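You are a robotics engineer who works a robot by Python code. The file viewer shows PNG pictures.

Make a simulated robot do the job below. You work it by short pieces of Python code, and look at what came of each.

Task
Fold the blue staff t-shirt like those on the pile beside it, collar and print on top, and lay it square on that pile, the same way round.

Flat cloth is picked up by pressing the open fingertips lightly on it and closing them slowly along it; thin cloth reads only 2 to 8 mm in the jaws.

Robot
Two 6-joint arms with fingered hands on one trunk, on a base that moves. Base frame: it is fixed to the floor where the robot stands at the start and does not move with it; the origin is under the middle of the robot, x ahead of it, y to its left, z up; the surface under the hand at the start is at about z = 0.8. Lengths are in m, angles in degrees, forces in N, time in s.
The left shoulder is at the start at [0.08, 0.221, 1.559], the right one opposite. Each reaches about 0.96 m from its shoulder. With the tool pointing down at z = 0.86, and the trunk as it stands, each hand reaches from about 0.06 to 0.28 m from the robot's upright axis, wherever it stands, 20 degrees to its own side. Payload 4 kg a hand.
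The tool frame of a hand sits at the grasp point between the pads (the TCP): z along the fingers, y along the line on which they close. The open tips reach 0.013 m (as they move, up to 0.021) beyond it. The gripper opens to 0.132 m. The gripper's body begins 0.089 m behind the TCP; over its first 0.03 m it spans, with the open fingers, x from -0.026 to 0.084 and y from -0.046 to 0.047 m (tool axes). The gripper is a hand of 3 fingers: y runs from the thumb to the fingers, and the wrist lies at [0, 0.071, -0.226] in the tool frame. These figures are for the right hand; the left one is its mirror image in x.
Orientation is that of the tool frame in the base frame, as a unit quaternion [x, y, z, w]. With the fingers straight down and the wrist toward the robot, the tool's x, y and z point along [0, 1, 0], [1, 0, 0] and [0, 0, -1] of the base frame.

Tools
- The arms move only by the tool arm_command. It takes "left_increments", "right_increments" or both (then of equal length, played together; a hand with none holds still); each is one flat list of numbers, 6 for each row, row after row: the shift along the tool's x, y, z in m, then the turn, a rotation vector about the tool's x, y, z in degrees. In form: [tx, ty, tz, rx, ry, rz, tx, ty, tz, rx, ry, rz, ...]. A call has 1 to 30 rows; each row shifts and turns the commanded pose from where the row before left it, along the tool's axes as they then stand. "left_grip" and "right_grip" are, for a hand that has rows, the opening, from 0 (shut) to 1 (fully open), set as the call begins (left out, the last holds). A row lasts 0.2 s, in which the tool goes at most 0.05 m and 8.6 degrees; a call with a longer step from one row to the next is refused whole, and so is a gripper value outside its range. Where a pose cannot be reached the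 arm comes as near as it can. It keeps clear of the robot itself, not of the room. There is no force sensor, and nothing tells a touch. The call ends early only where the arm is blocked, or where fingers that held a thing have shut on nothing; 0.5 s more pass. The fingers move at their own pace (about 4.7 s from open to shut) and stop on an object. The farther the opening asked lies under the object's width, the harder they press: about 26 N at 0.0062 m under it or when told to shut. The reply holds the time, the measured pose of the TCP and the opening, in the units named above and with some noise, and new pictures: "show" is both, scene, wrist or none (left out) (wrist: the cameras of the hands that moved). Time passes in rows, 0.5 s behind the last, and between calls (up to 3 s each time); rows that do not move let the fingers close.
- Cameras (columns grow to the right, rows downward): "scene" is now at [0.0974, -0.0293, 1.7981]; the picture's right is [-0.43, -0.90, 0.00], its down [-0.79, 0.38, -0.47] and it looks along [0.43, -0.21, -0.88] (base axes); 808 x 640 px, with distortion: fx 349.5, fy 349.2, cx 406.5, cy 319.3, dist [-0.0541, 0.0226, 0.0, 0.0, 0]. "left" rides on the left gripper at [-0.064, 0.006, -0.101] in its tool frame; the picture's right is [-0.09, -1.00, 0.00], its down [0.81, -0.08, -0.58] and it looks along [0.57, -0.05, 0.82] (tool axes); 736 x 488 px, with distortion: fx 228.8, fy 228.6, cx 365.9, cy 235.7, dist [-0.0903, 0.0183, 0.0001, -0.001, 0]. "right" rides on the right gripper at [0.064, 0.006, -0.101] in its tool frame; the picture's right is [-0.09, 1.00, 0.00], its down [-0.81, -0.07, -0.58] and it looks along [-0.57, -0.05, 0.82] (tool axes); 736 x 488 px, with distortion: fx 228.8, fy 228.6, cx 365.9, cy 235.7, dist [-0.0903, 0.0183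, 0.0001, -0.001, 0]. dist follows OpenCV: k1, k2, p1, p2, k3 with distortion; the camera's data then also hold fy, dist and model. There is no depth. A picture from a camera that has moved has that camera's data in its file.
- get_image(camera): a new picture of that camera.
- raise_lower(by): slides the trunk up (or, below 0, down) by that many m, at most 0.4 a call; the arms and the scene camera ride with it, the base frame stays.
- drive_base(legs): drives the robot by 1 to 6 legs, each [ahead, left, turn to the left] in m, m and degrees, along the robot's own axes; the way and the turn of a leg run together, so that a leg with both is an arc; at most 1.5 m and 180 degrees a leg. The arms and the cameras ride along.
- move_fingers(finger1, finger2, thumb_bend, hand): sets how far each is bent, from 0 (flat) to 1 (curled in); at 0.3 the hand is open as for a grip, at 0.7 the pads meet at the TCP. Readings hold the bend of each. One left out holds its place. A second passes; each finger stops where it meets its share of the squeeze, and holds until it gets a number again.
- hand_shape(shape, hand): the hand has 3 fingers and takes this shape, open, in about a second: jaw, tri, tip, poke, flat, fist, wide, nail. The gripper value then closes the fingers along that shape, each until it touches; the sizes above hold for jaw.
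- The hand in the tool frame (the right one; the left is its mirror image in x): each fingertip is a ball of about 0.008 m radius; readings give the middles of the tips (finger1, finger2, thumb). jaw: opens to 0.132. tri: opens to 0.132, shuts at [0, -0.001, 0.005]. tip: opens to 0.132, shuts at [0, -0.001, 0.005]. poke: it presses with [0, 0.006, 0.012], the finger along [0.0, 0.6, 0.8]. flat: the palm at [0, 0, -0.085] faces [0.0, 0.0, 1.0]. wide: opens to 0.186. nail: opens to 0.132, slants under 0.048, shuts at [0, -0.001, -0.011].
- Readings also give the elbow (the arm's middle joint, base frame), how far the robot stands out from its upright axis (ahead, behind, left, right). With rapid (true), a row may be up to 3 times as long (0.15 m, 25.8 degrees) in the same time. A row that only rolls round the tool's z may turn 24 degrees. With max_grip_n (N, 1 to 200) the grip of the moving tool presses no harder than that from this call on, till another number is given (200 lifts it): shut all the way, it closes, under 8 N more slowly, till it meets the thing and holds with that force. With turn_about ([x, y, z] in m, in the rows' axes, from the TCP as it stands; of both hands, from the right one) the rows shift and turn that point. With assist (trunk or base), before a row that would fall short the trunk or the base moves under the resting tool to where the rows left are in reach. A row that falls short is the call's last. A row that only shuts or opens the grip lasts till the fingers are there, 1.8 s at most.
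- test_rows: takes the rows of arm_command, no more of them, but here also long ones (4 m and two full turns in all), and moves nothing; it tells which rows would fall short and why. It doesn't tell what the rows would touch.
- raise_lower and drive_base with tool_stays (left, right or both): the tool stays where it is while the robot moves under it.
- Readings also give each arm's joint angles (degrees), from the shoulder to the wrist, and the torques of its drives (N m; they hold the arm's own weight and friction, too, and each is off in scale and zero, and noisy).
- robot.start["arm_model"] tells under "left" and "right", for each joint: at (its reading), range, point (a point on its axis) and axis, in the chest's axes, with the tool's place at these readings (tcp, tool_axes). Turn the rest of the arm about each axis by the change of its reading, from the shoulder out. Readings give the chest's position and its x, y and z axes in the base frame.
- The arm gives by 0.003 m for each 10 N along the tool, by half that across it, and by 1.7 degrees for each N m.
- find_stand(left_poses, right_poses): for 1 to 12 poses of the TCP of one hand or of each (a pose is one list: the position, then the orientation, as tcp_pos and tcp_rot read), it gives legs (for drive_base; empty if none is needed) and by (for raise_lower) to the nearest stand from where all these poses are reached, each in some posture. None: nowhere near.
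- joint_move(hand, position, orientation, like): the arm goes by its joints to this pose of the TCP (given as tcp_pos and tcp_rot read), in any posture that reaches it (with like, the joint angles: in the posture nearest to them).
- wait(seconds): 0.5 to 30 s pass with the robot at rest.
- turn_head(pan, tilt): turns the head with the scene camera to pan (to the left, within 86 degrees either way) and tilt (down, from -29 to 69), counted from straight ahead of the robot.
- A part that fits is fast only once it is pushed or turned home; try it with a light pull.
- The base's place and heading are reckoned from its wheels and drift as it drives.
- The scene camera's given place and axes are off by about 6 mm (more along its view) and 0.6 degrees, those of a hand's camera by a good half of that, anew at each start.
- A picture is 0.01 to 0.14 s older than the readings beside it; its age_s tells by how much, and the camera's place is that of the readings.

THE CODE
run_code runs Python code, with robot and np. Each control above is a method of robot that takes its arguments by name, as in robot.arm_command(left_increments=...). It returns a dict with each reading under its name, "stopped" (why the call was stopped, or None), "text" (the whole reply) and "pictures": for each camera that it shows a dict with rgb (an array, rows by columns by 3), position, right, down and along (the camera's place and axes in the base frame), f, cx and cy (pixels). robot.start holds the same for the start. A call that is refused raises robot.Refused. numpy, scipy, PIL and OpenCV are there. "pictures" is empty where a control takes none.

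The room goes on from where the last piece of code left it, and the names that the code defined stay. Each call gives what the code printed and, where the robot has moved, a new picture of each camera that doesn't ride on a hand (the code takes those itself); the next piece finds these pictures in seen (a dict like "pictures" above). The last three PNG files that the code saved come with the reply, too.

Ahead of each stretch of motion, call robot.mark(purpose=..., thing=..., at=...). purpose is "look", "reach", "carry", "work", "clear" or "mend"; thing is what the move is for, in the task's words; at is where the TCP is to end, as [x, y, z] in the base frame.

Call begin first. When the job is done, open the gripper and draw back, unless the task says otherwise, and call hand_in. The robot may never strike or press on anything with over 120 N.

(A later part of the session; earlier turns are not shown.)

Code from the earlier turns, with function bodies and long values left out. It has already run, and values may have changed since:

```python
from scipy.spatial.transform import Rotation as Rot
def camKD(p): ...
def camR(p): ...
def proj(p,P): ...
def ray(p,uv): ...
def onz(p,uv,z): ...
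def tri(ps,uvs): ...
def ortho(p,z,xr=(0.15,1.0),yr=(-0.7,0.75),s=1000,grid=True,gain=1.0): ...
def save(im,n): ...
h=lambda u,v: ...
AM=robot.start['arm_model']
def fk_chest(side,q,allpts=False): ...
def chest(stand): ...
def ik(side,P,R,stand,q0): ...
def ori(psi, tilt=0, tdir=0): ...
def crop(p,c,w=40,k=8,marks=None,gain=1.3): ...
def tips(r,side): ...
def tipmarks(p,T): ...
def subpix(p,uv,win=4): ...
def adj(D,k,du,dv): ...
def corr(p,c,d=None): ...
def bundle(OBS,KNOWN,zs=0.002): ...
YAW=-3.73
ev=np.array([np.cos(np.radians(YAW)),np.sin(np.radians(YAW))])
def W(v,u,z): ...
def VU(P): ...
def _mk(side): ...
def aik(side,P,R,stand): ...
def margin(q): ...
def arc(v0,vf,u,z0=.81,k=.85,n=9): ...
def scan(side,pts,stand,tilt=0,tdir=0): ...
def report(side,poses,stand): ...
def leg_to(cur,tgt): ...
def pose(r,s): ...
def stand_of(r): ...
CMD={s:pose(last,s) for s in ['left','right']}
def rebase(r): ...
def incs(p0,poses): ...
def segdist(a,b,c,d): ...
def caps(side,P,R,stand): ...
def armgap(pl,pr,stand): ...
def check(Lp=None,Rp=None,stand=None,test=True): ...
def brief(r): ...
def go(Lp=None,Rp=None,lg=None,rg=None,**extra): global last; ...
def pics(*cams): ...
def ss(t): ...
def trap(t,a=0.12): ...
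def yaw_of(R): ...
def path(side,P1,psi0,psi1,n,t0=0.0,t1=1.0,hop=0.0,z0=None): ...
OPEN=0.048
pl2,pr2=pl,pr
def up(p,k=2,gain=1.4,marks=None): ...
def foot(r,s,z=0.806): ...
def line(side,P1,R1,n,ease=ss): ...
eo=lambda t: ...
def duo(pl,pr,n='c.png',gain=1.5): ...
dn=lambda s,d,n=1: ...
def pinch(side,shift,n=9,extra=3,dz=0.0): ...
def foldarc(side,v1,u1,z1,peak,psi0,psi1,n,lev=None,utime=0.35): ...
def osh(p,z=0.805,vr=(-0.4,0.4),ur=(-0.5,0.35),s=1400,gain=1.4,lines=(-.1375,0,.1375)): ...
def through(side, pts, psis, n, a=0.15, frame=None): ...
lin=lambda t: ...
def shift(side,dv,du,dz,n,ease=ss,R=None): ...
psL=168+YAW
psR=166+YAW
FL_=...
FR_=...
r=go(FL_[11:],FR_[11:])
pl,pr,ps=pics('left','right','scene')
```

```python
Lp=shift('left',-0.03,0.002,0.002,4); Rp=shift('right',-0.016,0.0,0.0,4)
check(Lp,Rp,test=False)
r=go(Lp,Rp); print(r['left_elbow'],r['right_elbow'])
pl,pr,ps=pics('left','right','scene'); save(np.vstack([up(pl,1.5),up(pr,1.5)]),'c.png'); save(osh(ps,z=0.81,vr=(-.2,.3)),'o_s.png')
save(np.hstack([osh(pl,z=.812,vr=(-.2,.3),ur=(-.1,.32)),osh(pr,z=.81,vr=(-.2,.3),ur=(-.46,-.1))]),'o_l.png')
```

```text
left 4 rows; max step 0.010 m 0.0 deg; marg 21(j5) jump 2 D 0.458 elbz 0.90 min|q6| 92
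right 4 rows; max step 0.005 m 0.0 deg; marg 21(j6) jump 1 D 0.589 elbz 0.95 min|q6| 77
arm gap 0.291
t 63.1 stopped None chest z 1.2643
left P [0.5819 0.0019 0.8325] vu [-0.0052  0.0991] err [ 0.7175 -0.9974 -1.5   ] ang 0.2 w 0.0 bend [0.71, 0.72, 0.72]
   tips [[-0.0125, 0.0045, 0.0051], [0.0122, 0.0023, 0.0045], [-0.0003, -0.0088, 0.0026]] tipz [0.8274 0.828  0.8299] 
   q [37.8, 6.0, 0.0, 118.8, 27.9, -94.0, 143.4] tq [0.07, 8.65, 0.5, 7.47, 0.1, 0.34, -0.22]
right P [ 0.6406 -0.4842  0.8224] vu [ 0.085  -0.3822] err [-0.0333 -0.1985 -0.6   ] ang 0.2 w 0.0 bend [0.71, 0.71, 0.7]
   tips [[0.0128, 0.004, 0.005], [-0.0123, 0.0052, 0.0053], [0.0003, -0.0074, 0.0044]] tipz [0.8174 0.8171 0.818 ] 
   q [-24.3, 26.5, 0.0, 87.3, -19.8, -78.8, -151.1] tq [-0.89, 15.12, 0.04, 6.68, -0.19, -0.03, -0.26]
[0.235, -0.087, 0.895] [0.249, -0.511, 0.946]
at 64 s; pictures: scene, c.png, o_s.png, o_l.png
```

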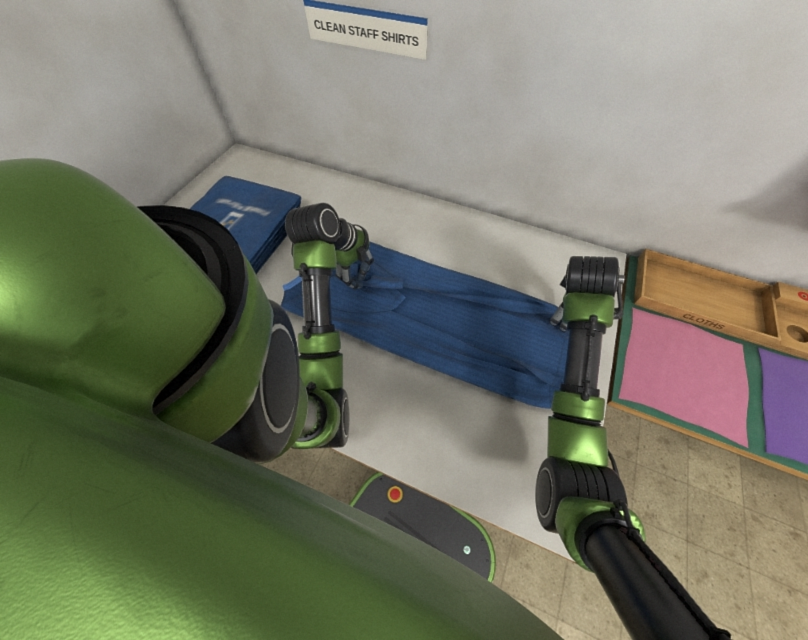

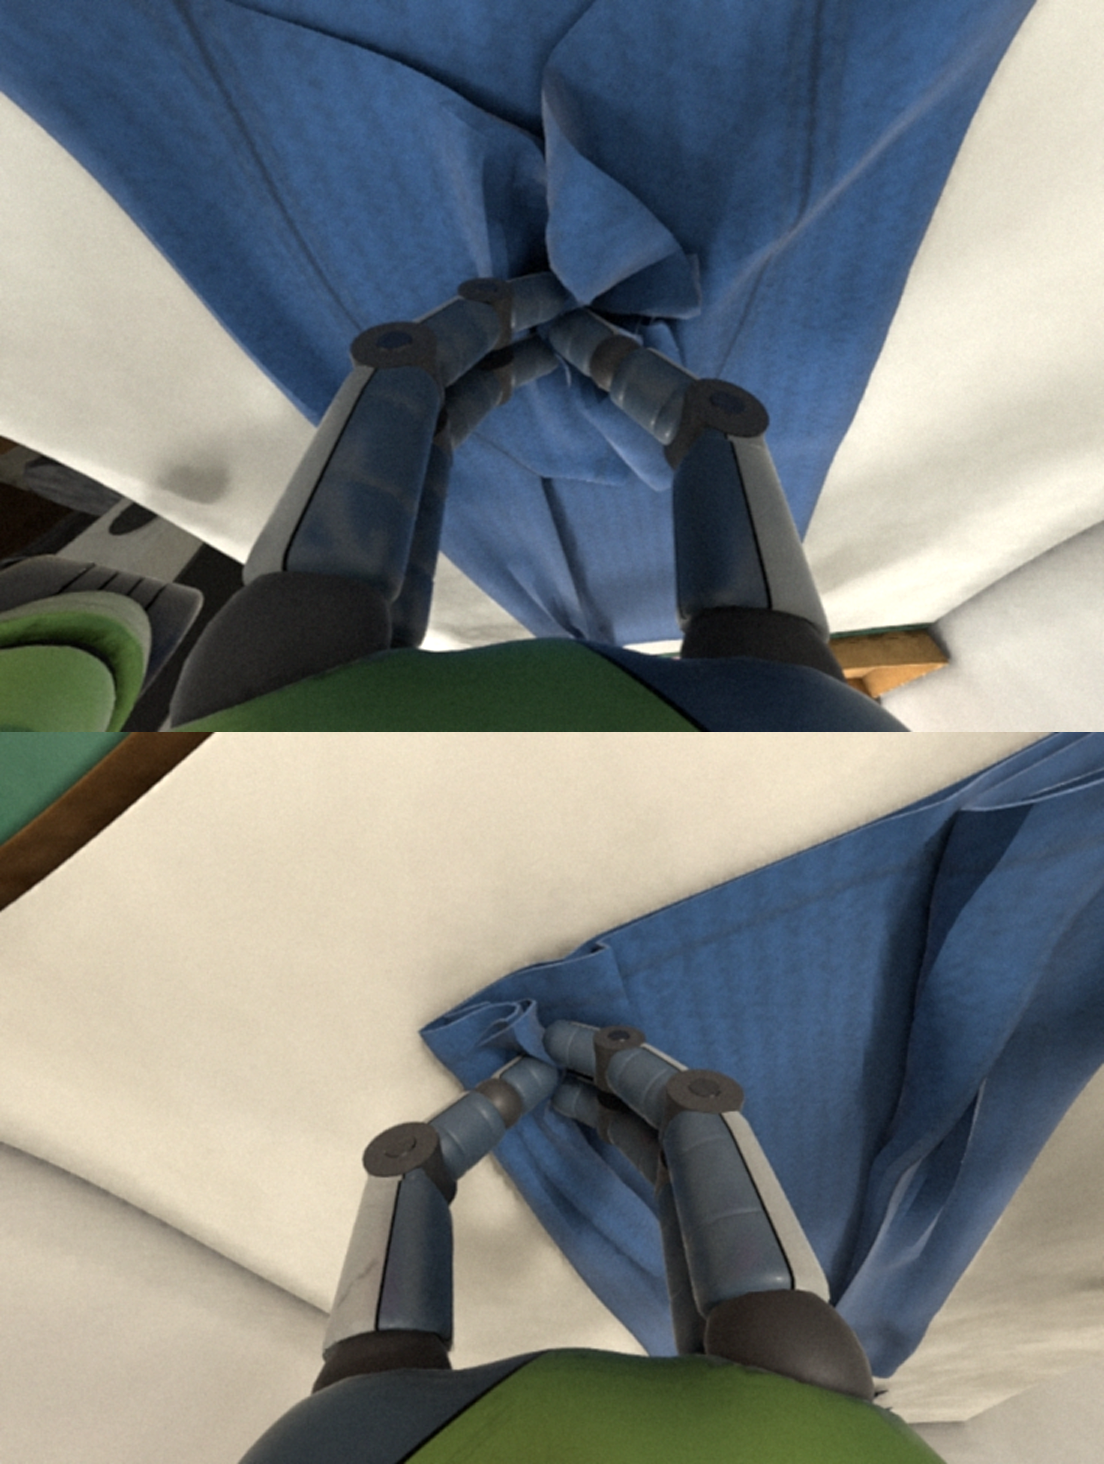

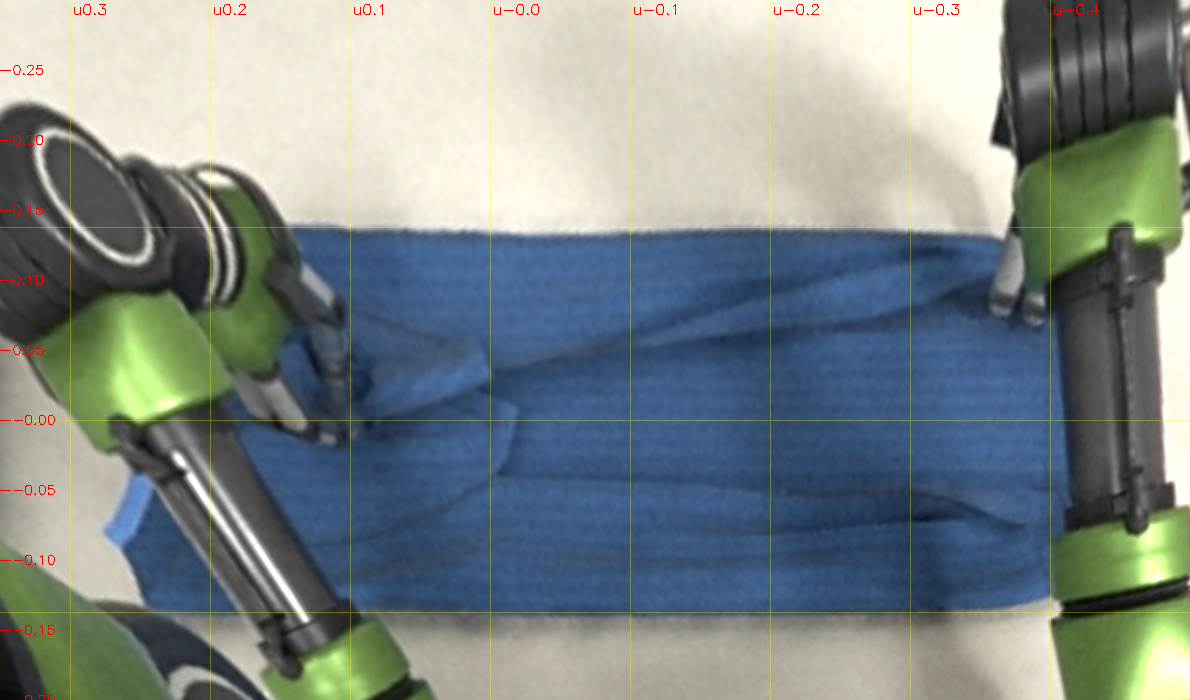

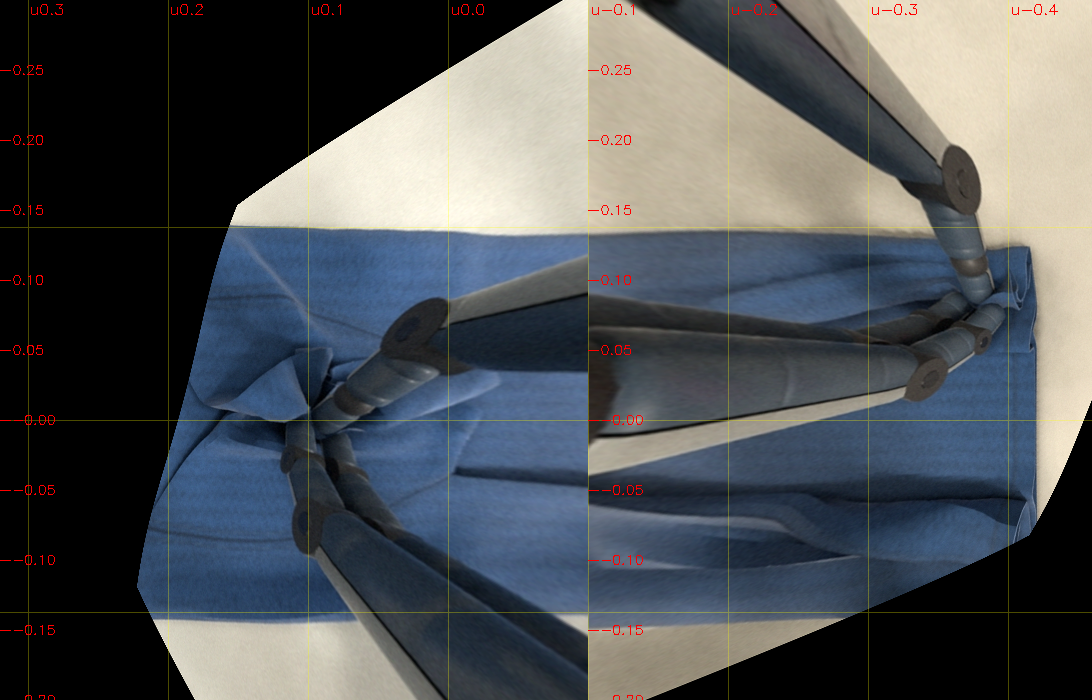

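```python
Rt=ori(160+YAW)@Rot.from_euler('x',-10,degrees=True).as_matrix()
Lp=shift('left',-0.027,0.008,0.002,8,lin,R=Rt); Lp+= [(Lp[-1][0]+np.r_[-0.05*ev*float(ss(i/5)),-0.001*i/5],Rt) for i in range(1,6)]
Rp=shift('right',-0.014,0.003,0.003,6,lin); Rp+=[(Rp[-1][0]+np.r_[0,0,0.045*float(ss(i/7))],Rp[-1][1]) for i in range(1,8)]
check(Lp,Rp)
robot.mark(purpose='work',thing='smooth the far sleeve of the blue t-shirt',at=list(Lp[-1][0]))
r=go(Lp,Rp,OPEN/.132,OPEN/.132); print(r['left_elbow'])
pl,pr,ps=pics('left','right','scene'); save(np.vstack([up(pl,1.5),up(pr,1.5)]),'c.png'); save(osh(ps,z=0.81,vr=(-.2,.3)),'o_s.png')
```

```text
left 13 rows; max step 0.015 m 1.3 deg; marg 10(j5) jump 2 D 0.435 elbz 0.89 min|q6| 94
right 13 rows; max step 0.010 m 0.0 deg; marg 18(j6) jump 1 D 0.575 elbz 0.94 min|q6| 78
arm gap 0.282
every row is in reach
left fingertips at the last pose, as now bent (base frame): [[0.506, 0.028, 0.829], [0.498, 0.006, 0.828], [0.513, 0.012, 0.829]]
right fingertips at the last pose, as now bent (base frame): [[0.618, -0.49, 0.865], [0.626, -0.467, 0.865], [0.634, -0.483, 0.866]]
t 70.0 stopped None chest z 1.2643
left P [0.5058 0.0146 0.8336] vu [-0.082   0.1068] err [ 0.934  -1.2897 -1.4   ] ang 0.3 w 0.049 bend [0.55, 0.55, 0.55]
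   tips [[-0.0126, 0.032, 0.0057], [0.0114, 0.0326, 0.0055], [0.0003, -0.0336, 0.0037]] tipz [0.8335 0.8337 0.8242] 
   q [39.9, 1.4, 0.0, 126.2, 22.9, -105.0, 142.1] tq [0.28, 6.91, 0.19, 7.33, 0.08, 0.33, -0.24]
right P [ 0.6263 -0.4794  0.8698] vu [ 0.0704 -0.3783] err [-0.5581  0.6971 -1.2   ] ang 0.2 w 0.0472 bend [0.56, 0.56, 0.56]
   tips [[0.0112, 0.0332, 0.0049], [-0.012, 0.032, 0.0054], [-0.0007, -0.0331, 0.0045]] tipz [0.865  0.8644 0.8653] 
   q [-25.1, 27.4, 0.0, 94.5, -19.9, -86.6, -153.3] tq [-0.9, 16.8, 0.69, 6.33, -0.15, 0.32, -0.28]
[0.207, -0.097, 0.891]
at 70 s; pictures: scene, c.png, o_s.png
```

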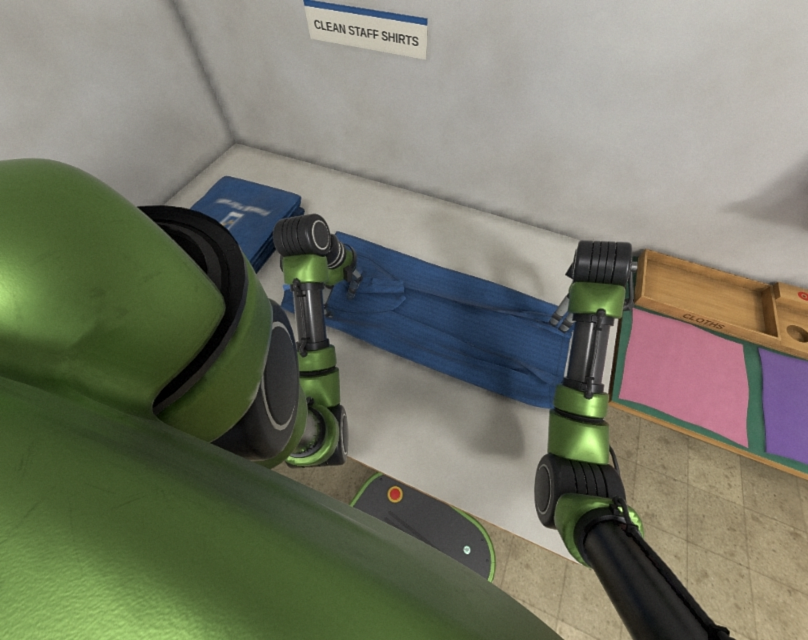

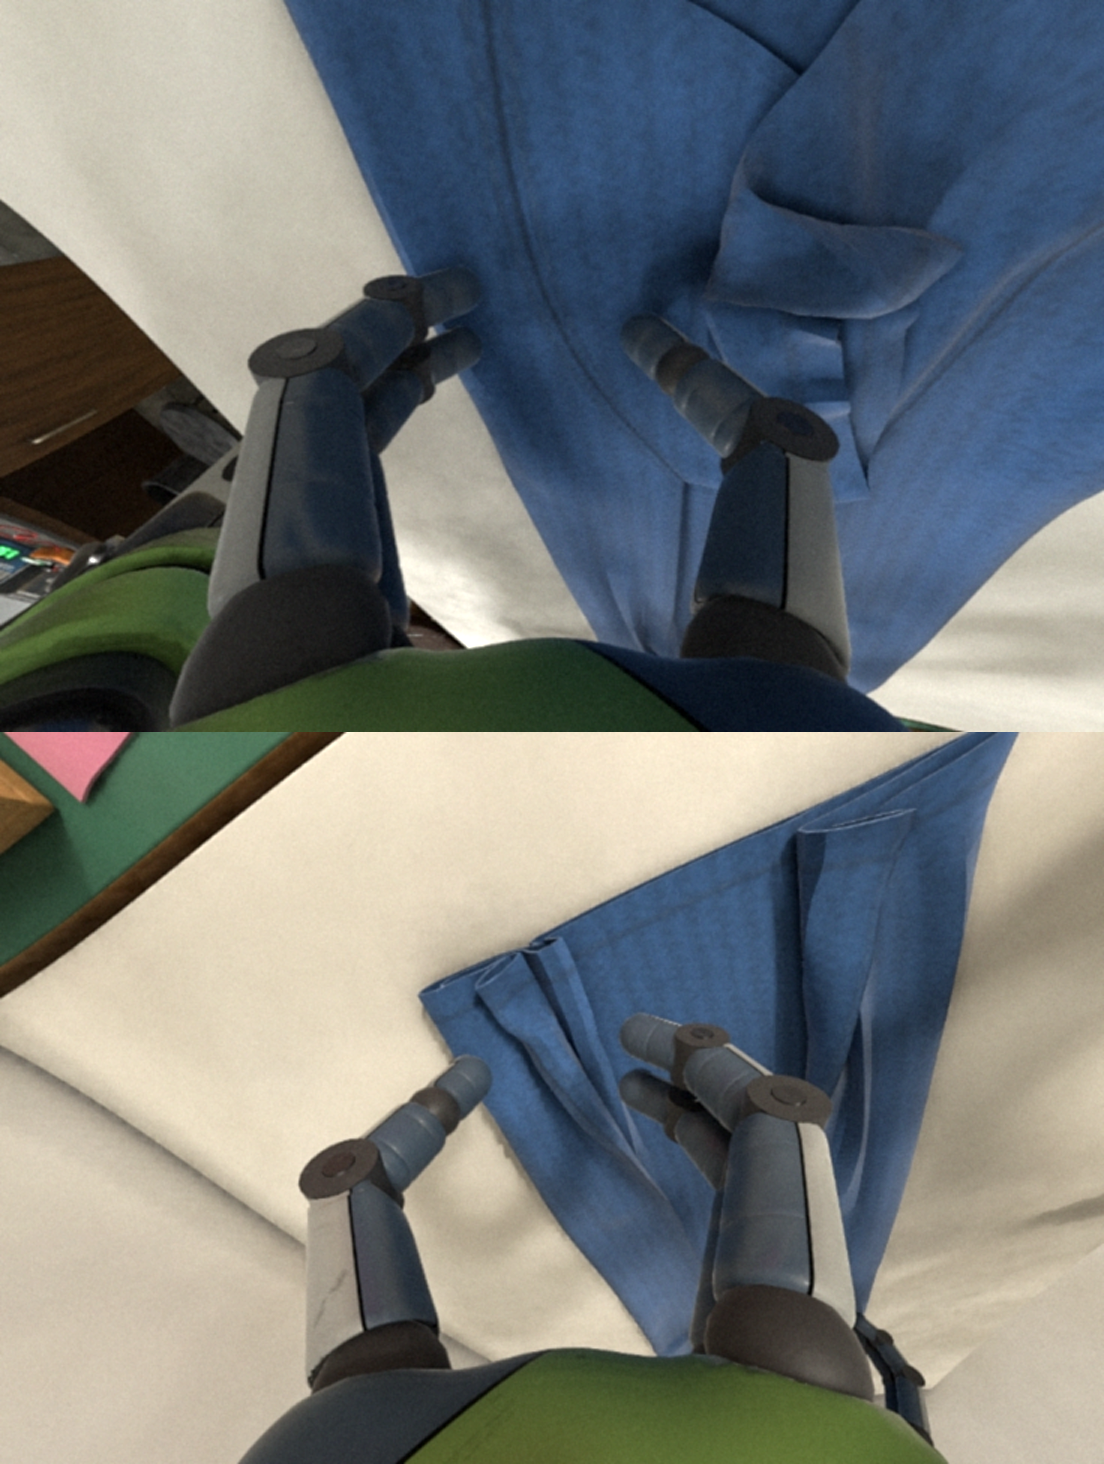

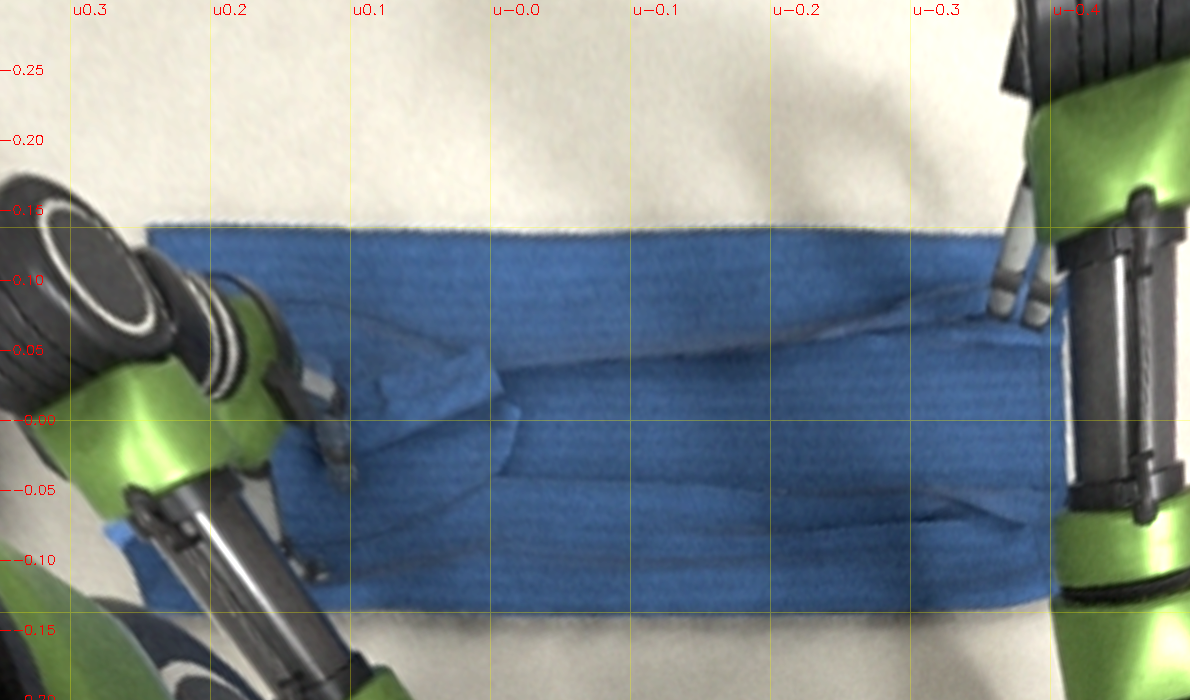

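```python
def feas(pl_,pr_,stand):
    a=aik('left',*pl_,stand);b=aik('right',*pr_,stand)
    if a is None or b is None: return None
    return min(margin(a[0]),margin(b[0])),armgap(pl_,pr_,stand),max(np.linalg.norm(a[3]-a[1]),np.linalg.norm(b[3]-b[1])),min(a[2][2],b[2][2])
def fore_gap(pl_,pr_,stand):
    a=caps('left',*pl_,stand);b=caps('right',*pr_,stand)
    return min(segdist(x[0],x[1],y[0],y[1])-x[2]-y[2] for i,x in enumerate(a) for j,y in enumerate(b) if i<2 or j<2)
def yrange(pl_,pr_,bx,hd,dz):
    ok=[]
    for by in np.arange(-0.95,0.36,0.025):
        s_=(bx,by,hd,dz); a=aik('left',*pl_,s_);b=aik('right',*pr_,s_)
        if a is None or b is None: continue
        if min(margin(a[0]),margin(b[0]))<4 or max(np.linalg.norm(a[3]-a[1]),np.linalg.norm(b[3]-b[1]))>.712 or min(a[2][2],b[2][2])<.89: continue
        if fore_gap(pl_,pr_,s_)>0.02: ok.append(by)
    return (round(min(ok),3),round(max(ok),3)) if ok else None
for pL,pR in [(90,90),(110,90),(90,-90)]:
  for hd in [0,20,40]:
    for dz in [-.05,-.15,-.25]:
        hem=((W(-.098,-.40,.815),ori(pL+YAW)),(W(.104,-.40,.815),ori(pR+YAW))); col=((W(-.11,.245,.815),ori(pL+YAW)),(W(.11,.245,.815),ori(pR+YAW)))
        print(pL,pR,'hd',hd,'dz',dz,'hem',yrange(*hem,0.03,hd,dz),'col',yrange(*col,0.06,hd,dz))
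```

```text
90 90 hd 0 dz -0.05 hem None col None
90 90 hd 0 dz -0.15 hem None col None
90 90 hd 0 dz -0.25 hem None col None
90 90 hd 20 dz -0.05 hem (np.float64(-0.475), np.float64(-0.475)) col (np.float64(0.2), np.float64(0.2))
90 90 hd 20 dz -0.15 hem (np.float64(-0.6), np.float64(-0.6)) col (np.float64(0.05), np.float64(0.1))
90 90 hd 20 dz -0.25 hem None col None
90 90 hd 40 dz -0.05 hem (np.float64(-0.625), np.float64(-0.575)) col (np.float64(0.05), np.float64(0.1))
90 90 hd 40 dz -0.15 hem (np.float64(-0.725), np.float64(-0.725)) col (np.float64(-0.075), np.float64(-0.025))
90 90 hd 40 dz -0.25 hem None col None
110 90 hd 0 dz -0.05 hem None col None
110 90 hd 0 dz -0.15 hem None col None
110 90 hd 0 dz -0.25 hem None col None
110 90 hd 20 dz -0.05 hem (np.float64(-0.475), np.float64(-0.45)) col (np.float64(0.2), np.float64(0.25))
110 90 hd 20 dz -0.15 hem (np.float64(-0.6), np.float64(-0.55)) col (np.float64(0.05), np.float64(0.125))
110 90 hd 20 dz -0.25 hem None col None
110 90 hd 40 dz -0.05 hem (np.float64(-0.625), np.float64(-0.525)) col (np.float64(0.05), np.float64(0.15))
110 90 hd 40 dz -0.15 hem (np.float64(-0.725), np.float64(-0.725)) col (np.float64(-0.075), np.float64(-0.025))
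110 90 hd 40 dz -0.25 hem None col None
90 -90 hd 0 dz -0.05 hem None col None
90 -90 hd 0 dz -0.15 hem (np.float64(-0.625), np.float64(-0.275)) col (np.float64(0.075), np.float64(0.35))
90 -90 hd 0 dz -0.25 hem (np.float64(-0.625), np.float64(-0.4)) col (np.float64(0.025), np.float64(0.275))
90 -90 hd 20 dz -0.05 hem (np.float64(-0.625), np.float64(-0.35)) col (np.float64(0.05), np.float64(0.3))
90 -90 hd 20 dz -0.15 hem (np.float64(-0.775), np.float64(-0.375)) col (np.float64(-0.1), np.float64(0.275))
90 -90 hd 20 dz -0.25 hem (np.float64(-0.65), np.float64(-0.45)) col (np.float64(-0.025), np.float64(0.2))
90 -90 hd 40 dz -0.05 hem (np.float64(-0.775), np.float64(-0.5)) col (np.float64(-0.1), np.float64(0.15))
90 -90 hd 40 dz -0.15 hem (np.float64(-0.875), np.float64(-0.45)) col (np.float64(-0.225), np.float64(0.2))
90 -90 hd 40 dz -0.25 hem (np.float64(-0.7), np.float64(-0.525)) col (np.float64(-0.075), np.float64(0.125))
at 70 s; pictures: none, as the robot has not moved
```

```python
def score(pl_,pr_,s_):
    a=aik('left',*pl_,s_);b=aik('right',*pr_,s_)
    if a is None or b is None: return -9
    m=min(margin(a[0]),margin(b[0])); D=max(np.linalg.norm(a[3]-a[1]),np.linalg.norm(b[3]-b[1]))
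    if m<0: return m/5
    return min(m/5,(0.721-D)/0.01,(min(a[2][2],b[2][2])-0.86)/0.04,fore_gap(pl_,pr_,s_)/0.015)
def win(pl_,pr_,bx,hd,dz,ys=np.arange(-0.95,0.36,0.02)):
    ok=[by for by in ys if score(pl_,pr_,(bx,by,hd,dz))>=1]
    return (round(float(min(ok)),2),round(float(max(ok)),2)) if ok else None
for bx in [0.05,0.10]:
  for hd in [20,30,40,50]:
    for dz in [-.0,-.06,-.12]:
        hem=((W(-.098,-.40,.815),ori(102+YAW)),(W(.104,-.40,.815),ori(85+YAW))); col=((W(-.11,.245,.815),ori(100+YAW)),(W(.11,.245,.815),ori(85+YAW)))
        print(bx,'hd',hd,'dz',dz,'hem',win(*hem,bx-.03,hd,dz,np.arange(-.9,-.2,.02)),'col',win(*col,bx+.01,hd,dz,np.arange(-.3,.36,.02)))
```

```text
0.05 hd 20 dz -0.0 hem None col None
0.05 hd 20 dz -0.06 hem (-0.46, -0.44) col (0.2, 0.24)
0.05 hd 20 dz -0.12 hem (-0.56, -0.52) col (0.1, 0.16)
0.05 hd 30 dz -0.0 hem None col None
0.05 hd 30 dz -0.06 hem (-0.54, -0.48) col (0.12, 0.18)
0.05 hd 30 dz -0.12 hem (-0.62, -0.54) col (0.02, 0.12)
0.05 hd 40 dz -0.0 hem None col None
0.05 hd 40 dz -0.06 hem (-0.62, -0.52) col (0.04, 0.14)
0.05 hd 40 dz -0.12 hem (-0.7, -0.58) col (-0.04, 0.1)
0.05 hd 50 dz -0.0 hem None col None
0.05 hd 50 dz -0.06 hem None col (-0.02, 0.1)
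0.05 hd 50 dz -0.12 hem (-0.74, -0.72) col (-0.1, -0.06)
0.1 hd 20 dz -0.0 hem (-0.44, -0.36) col (0.24, 0.3)
0.1 hd 20 dz -0.06 hem (-0.56, -0.46) col (0.1, 0.2)
0.1 hd 20 dz -0.12 hem (-0.62, -0.52) col (0.02, 0.16)
0.1 hd 30 dz -0.0 hem (-0.52, -0.42) col (0.14, 0.24)
0.1 hd 30 dz -0.06 hem (-0.62, -0.5) col (0.04, 0.18)
0.1 hd 30 dz -0.12 hem (-0.68, -0.66) col (-0.04, 0.0)
0.1 hd 40 dz -0.0 hem (-0.58, -0.48) col (0.06, 0.18)
0.1 hd 40 dz -0.06 hem (-0.68, -0.52) col (-0.02, 0.14)
0.1 hd 40 dz -0.12 hem (-0.74, -0.74) col (-0.1, -0.08)
0.1 hd 50 dz -0.0 hem None col None
0.1 hd 50 dz -0.06 hem (-0.74, -0.56) col (-0.08, 0.1)
0.1 hd 50 dz -0.12 hem (-0.8, -0.8) col (-0.14, -0.14)
at 70 s; pictures: none, as the robot has not moved
```

```python
print('floor things',onz(pl2,[h(291,388),h(218,420),h(30,215),h(335,500),h(590,727),h(680,765)],0.0), onz(pr2,[h(1270,172)],0.0))
SA=(0.02,-0.55,30,-0.10); SB=(0.08,0.02,30,-0.10)
def pair(u,z,tl,tr,vl=-.098,vr=.104,pL=100,pR=86): return ((W(vl,u,z),ori(pL+YAW,tl,90+YAW)),(W(vr,u,z),ori(pR+YAW,tr,90+YAW)))
print('hem',score(*pair(-.40,.815,0,0),SA),feas(*pair(-.40,.815,0,0),SA),fore_gap(*pair(-.40,.815,0,0),SA))
print('col',score(*pair(.245,.815,0,0,-.11,.11),SB),feas(*pair(.245,.815,0,0,-.11,.11),SB),fore_gap(*pair(.245,.815,0,0,-.11,.11),SB))
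for nm,u,z,S_ in [('K1',-.21,.99,SA),('K2',.08,.99,SB),('mid',.16,.91,SB)]:
    print(nm)
    for tl in [-20,-10,0,10,20]:
        print('  tl',tl,[round(score(*pair(u,z,tl,tr),S_),1) for tr in [-10,0,10,20,30,40]])
```

```text
floor things [[-0.8708 -0.1112  0.    ]
 [-1.1471 -0.1416  0.    ]
 [-1.0983  0.3177  0.    ]
 [-1.0079 -0.4431  0.    ]
 [-0.7864 -1.8436  0.    ]
 [-0.4959 -2.3209  0.    ]] [[-0.6991 -0.3566  0.    ]]
hem 1.5874711490668265 (np.float64(11.85786980218677), np.float64(0.023812067236002397), np.float64(0.6826459882204751), np.float64(1.1104657358078298)) 0.023812067236002397
col 1.4235207193984967 (np.float64(13.917524201249563), np.float64(0.04481670509622628), np.float64(0.706764792806015), np.float64(1.0957390847727548)) 0.06082698534675295
K1
Traceback (most recent call last):
  File "code36", line 10, in <module>
    print('  tl',tl,[round(score(*pair(u,z,tl,tr),S_),1) for tr in [-10,0,10,20,30,40]])
                           ~~~~~^^^^^^^^^^^^^^^^^^^^^
  File "code35", line 3, in score
    a=aik('left',*pl_,s_);b=aik('right',*pr_,s_)
  File "code7", line 16, in aik
    S=S_*[1,sg,1]; w=Pl+Rl@WT; d=w-S; D=np.linalg.norm(d); az=np.arctan2(d[1],d[0]); rh=np.hypot(d[0],d[1])
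      ~~^~~~~~~~~
TypeError: can't multiply sequence by non-int of type 'list'
at 70 s; pictures: none, as the robot has not moved
```

```python
S_=np.array(AM['left']['point'][1])
for nm,u,z,stn in [('K1',-.21,.99,SA),('K2',.08,.99,SB),('mid',.16,.91,SB)]:
    print(nm)
    for tl in [-20,-10,0,10,20]:
        print('  tl',tl,[round(float(score(*pair(u,z,tl,tr),stn)),1) for tr in [-10,0,10,20,30,40]])
```

```text
K1
  tl -20 [-9.0, -0.7, -0.9, -0.4, 0.3, 1.0]
  tl -10 [-9.0, -0.7, -0.9, -0.4, 0.3, 1.0]
  tl 0 [-9.0, -0.7, -0.9, -0.4, 0.3, 1.0]
  tl 10 [-9.0, -0.7, -0.9, -0.4, 0.3, 1.1]
  tl 20 [-9.0, -0.7, -0.9, -0.4, 0.3, 1.2]
K2
  tl -20 [-2.6, -2.4, -2.1, -1.7, -1.2, -0.6]
  tl -10 [-2.6, -2.4, -2.1, -1.7, -1.2, -0.6]
  tl 0 [-2.6, -2.4, -2.1, -1.7, -1.2, -0.6]
  tl 10 [-2.6, -2.4, -2.1, -1.7, -1.2, -0.6]
  tl 20 [-2.6, -2.4, -2.1, -1.7, -1.2, -0.6]
mid
  tl -20 [-1.5, -1.0, -0.4, 0.3, 1.2, 2.2]
  tl -10 [-1.5, -1.0, -0.4, 0.3, 1.2, 2.2]
  tl 0 [-1.5, -1.0, -0.4, 0.3, 1.2, 2.2]
  tl 10 [-1.5, -1.0, -0.4, 0.3, 1.2, 2.2]
  tl 20 [-1.5, -1.0, -0.4, -1.1, 0.2, 1.5]
at 70 s; pictures: none, as the robot has not moved
```

```python
def o3(psi,tf,to):  # yaw in shirt frame, fingers tilted tf toward +u and to toward +v
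    t=np.hypot(tf,to); return ori(psi+YAW,t,YAW+np.degrees(np.arctan2(tf,to)))
import itertools
def best(u,z,stn,vl=-.098,vr=.104,need=1.3):
    res=[]
    for pR,tr,to,tl in itertools.product([86,100,115,130],[0,15,30,45],[0,10],[-20,0]):
        sc=score((W(vl,u,z),o3(100,tl,0)),(W(vr,u,z),o3(pR,tr,to)),stn)
        res.append((-(min(sc,need))*1000+abs(pR-86)+abs(tr)*.6+abs(to)+abs(tl)*.3,round(float(sc),1),pR,tr,to,tl))
    return sorted(res)[0][1:]
for dz in [-.10,-.07,-.04]:
    sa=SA[:3]+(dz,); sb=SB[:3]+(dz,)
    print(dz,'hem',round(score(*pair(-.40,.815,0,0),sa),1),'col',round(score(*pair(.245,.815,0,0,-.11,.11),sb),1),'K1',best(-.21,.99,sa),'K2',best(.08,.99,sb),'mid',best(.16,.91,sb))
```

```text
-0.1 hem 1.6 col 1.4 K1 (1.0, 86, 45, 0, 0) K2 (1.4, 86, 45, 10, 0) mid (1.4, 100, 15, 0, 0)
-0.07 hem 2.0 col -9 K1 (1.7, 86, 45, 0, 0) K2 (1.9, 86, 45, 10, 0) mid (2.2, 86, 30, 0, 0)
-0.04 hem -9 col -9 K1 (2.2, 86, 30, 0, 0) K2 (1.7, 86, 45, 0, 0) mid (1.8, 86, 15, 0, 0)
at 70 s; pictures: none, as the robot has not moved
```

```python
robot.mark(purpose='reach',thing='hem corners of the blue t-shirt',at=list(W(-.098,-.40,.815)))
r=robot.raise_lower(by=0.205); last=r
lg=leg_to(r['robot x, y, heading'],SA[:3]); print(lg)
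r=robot.drive_base(legs=[lg]); print(r['stopped'],r['robot x, y, heading'],r['time_s'])
r=robot.turn_head(pan=-10,tilt=60); last=r; rebase(r); brief(r); print(stand_of(r))
ps=corr(r['pictures']['scene'],'scene'); save(osh(ps,z=0.806,vr=(-.4,.4),ur=(-.55,.35)),'o_s.png')
```

```text
[-0.04140187466200849, -0.2445083487120414, 45.0]
None [0.0177, -0.5467, 28.1] 75.8
t 77.4 stopped None chest z 1.4685
left P [0.1436 0.0145 1.0382] vu [-0.4434  0.0831] err [0. 0. 0.] ang 0.0 w 0.049 bend [0.55, 0.55, 0.55]
   tips [[-0.0126, 0.032, 0.0057], [0.0114, 0.0326, 0.0055], [0.0003, -0.0336, 0.0037]] tipz [1.038  1.0383 1.0288] 
   q [39.9, 1.4, 0.0, 126.3, 22.9, -105.2, 142.1] tq [-0.44, 7.52, 0.35, 7.27, 0.05, 0.44, -0.18]
right P [ 0.5695 -0.2638  1.075 ] vu [-0.0003 -0.1669] err [0. 0. 0.] ang 0.0 w 0.0472 bend [0.56, 0.56, 0.56]
   tips [[0.0112, 0.0332, 0.0049], [-0.012, 0.032, 0.0054], [-0.0007, -0.0331, 0.0045]] tipz [1.0702 1.0697 1.0704] 
   q [-25.1, 27.3, 0.0, 94.7, -19.9, -86.8, -153.3] tq [-2.06, 17.31, 0.16, 6.71, -0.02, 0.49, -0.27]
(0.0178, -0.547, 28.1, np.float64(-0.09010000000000007))
at 77 s; pictures: scene, o_s.png
```

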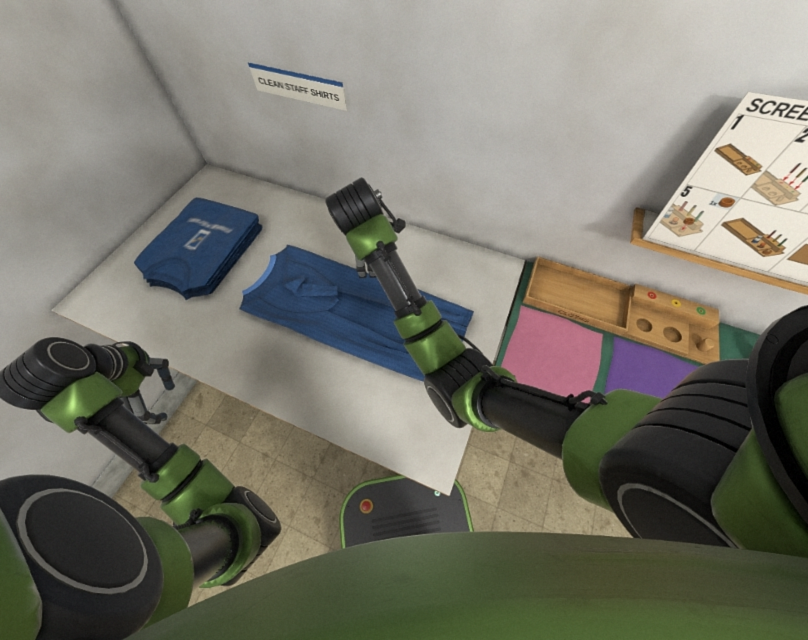

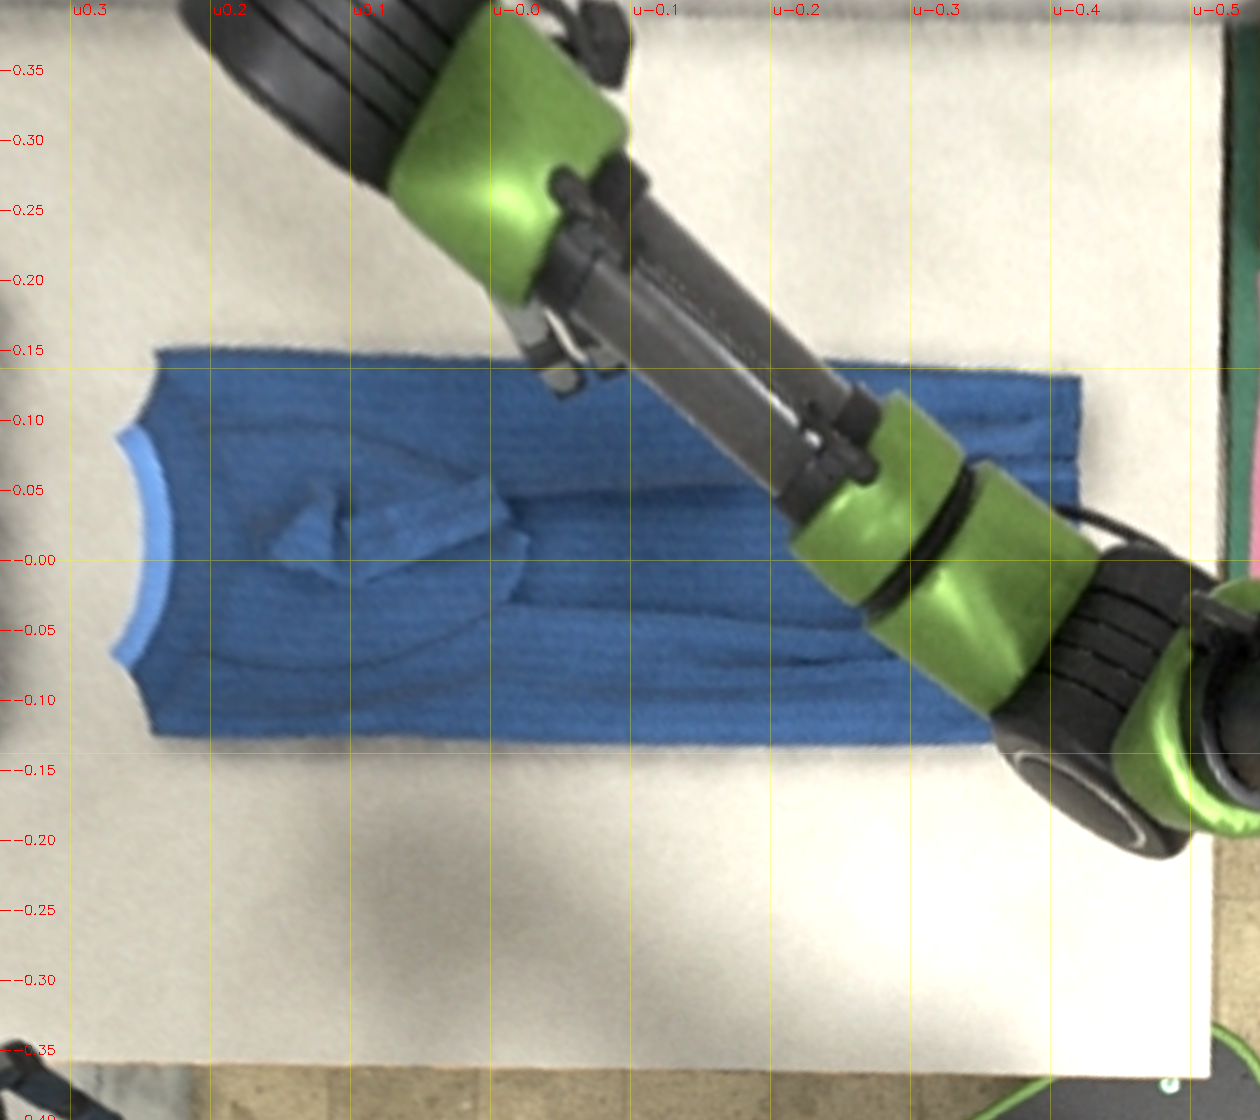

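```python
OP3=0.040
yl=yaw_of(CMD['left'][1])%360; yr=yaw_of(CMD['right'][1])%360; print(yl,yr)
psL=98+YAW; psR=88+YAW
Lp=path('left',W(-.094,-.39,0.85),yl,psL,18,0.0,1,z0=0.0); Rp=path('right',W(.107,-.39,0.85),yr,psR,18,0.0,0.9,z0=0.0)
kw=check(Lp,Rp)
print([round(fore_gap(a,b,stand_of(last)),3) for a,b in zip(Lp,Rp)])
```

```text
199.61716803454075 201.18931770429222
left 18 rows; max step 0.051 m 6.7 deg; marg 10(j5) jump 8 D 0.622 elbz 1.09 min|q6| 79
right 18 rows; max step 0.030 m 7.4 deg; marg 10(j5) jump 7 D 0.679 elbz 1.13 min|q6| 86
arm gap 0.019
every row is in reach
left fingertips at the last pose, as now bent (base frame): [[0.472, -0.447, 0.843], [0.448, -0.449, 0.843], [0.465, -0.513, 0.844]]
right fingertips at the last pose, as now bent (base frame): [[0.654, -0.46, 0.845], [0.678, -0.463, 0.845], [0.66, -0.526, 0.845]]
[np.float64(0.28), np.float64(0.279), np.float64(0.277), np.float64(0.277), np.float64(0.279), np.float64(0.273), np.float64(0.244), np.float64(0.215), np.float64(0.185), np.float64(0.157), np.float64(0.13), np.float64(0.105), np.float64(0.084), np.float64(0.064), np.float64(0.048), np.float64(0.034), np.float64(0.022), np.float64(0.019)]
at 77 s; pictures: scene
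```

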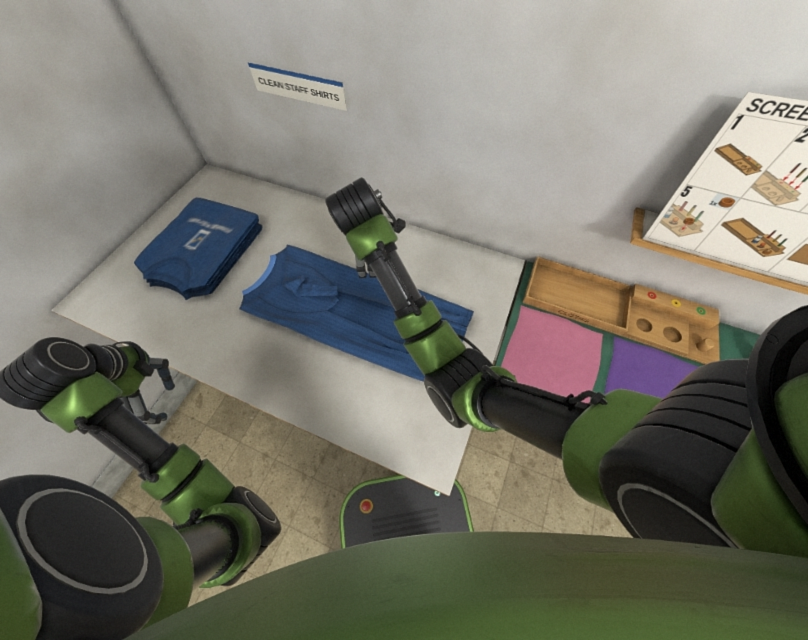

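```python
Lp=path('left',W(-.094,-.39,0.85),yl,psL,20,0.0,1,z0=0.0); Rp=path('right',W(.107,-.39,0.85),yr,psR,20,0.0,0.9,z0=0.0)
r=go(Lp,Rp,OP3/.132,OP3/.132)
pl,pr=pics('left','right')
save(np.vstack([up(pl,1.8,marks=foot(r,'left',.806)),up(pr,1.8,marks=foot(r,'right',.806))]),'c.png')
save(np.hstack([osh(p,z=.806,vr=(-.2,.2),ur=(-.53,-.25),s=2400,lines=(-.1,-.05,0,.05,.1)) for p in (pl,pr)]),'o_l.png')
print(VU(tips(r,'left')),VU(tips(r,'right')))
```

```text
t 82.5 stopped None chest z 1.4685
left P [ 0.4625 -0.4799  0.8487] vu [-0.093  -0.3895] err [ 1.008   0.4398 -1.3   ] ang 0.2 w 0.0387 bend [0.58, 0.58, 0.59]
   tips [[-0.012, 0.0278, 0.0047], [0.0118, 0.0279, 0.0054], [0.0004, -0.0289, 0.0045]] tipz [0.8441 0.8434 0.8441] 
   q [-39.7, 15.7, 0.0, 73.7, 38.7, -79.3, 101.8] tq [0.48, 11.81, 0.21, 8.57, 0.41, 0.1, -0.24]
right P [ 0.6634 -0.4936  0.8487] vu [ 0.1083 -0.3901] err [ 1.3337 -0.1842 -1.3   ] ang 0.4 w 0.0396 bend [0.58, 0.58, 0.58]
   tips [[0.0117, 0.0278, 0.0043], [-0.0118, 0.0282, 0.0048], [-0.0001, -0.0294, 0.0035]] tipz [0.8446 0.844  0.8451] 
   q [-2.4, 29.5, 0.0, 52.6, -32.4, -105.5, -56.4] tq [-1.88, 17.76, -0.12, 6.16, -0.29, -0.24, -0.23]
[[-0.085  -0.3603]
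 [-0.1086 -0.3635]
 [-0.0894 -0.4182]] [[ 0.0975 -0.3619]
 [ 0.121  -0.3623]
 [ 0.1075 -0.4195]]
at 83 s; pictures: scene, c.png, o_l.png
```

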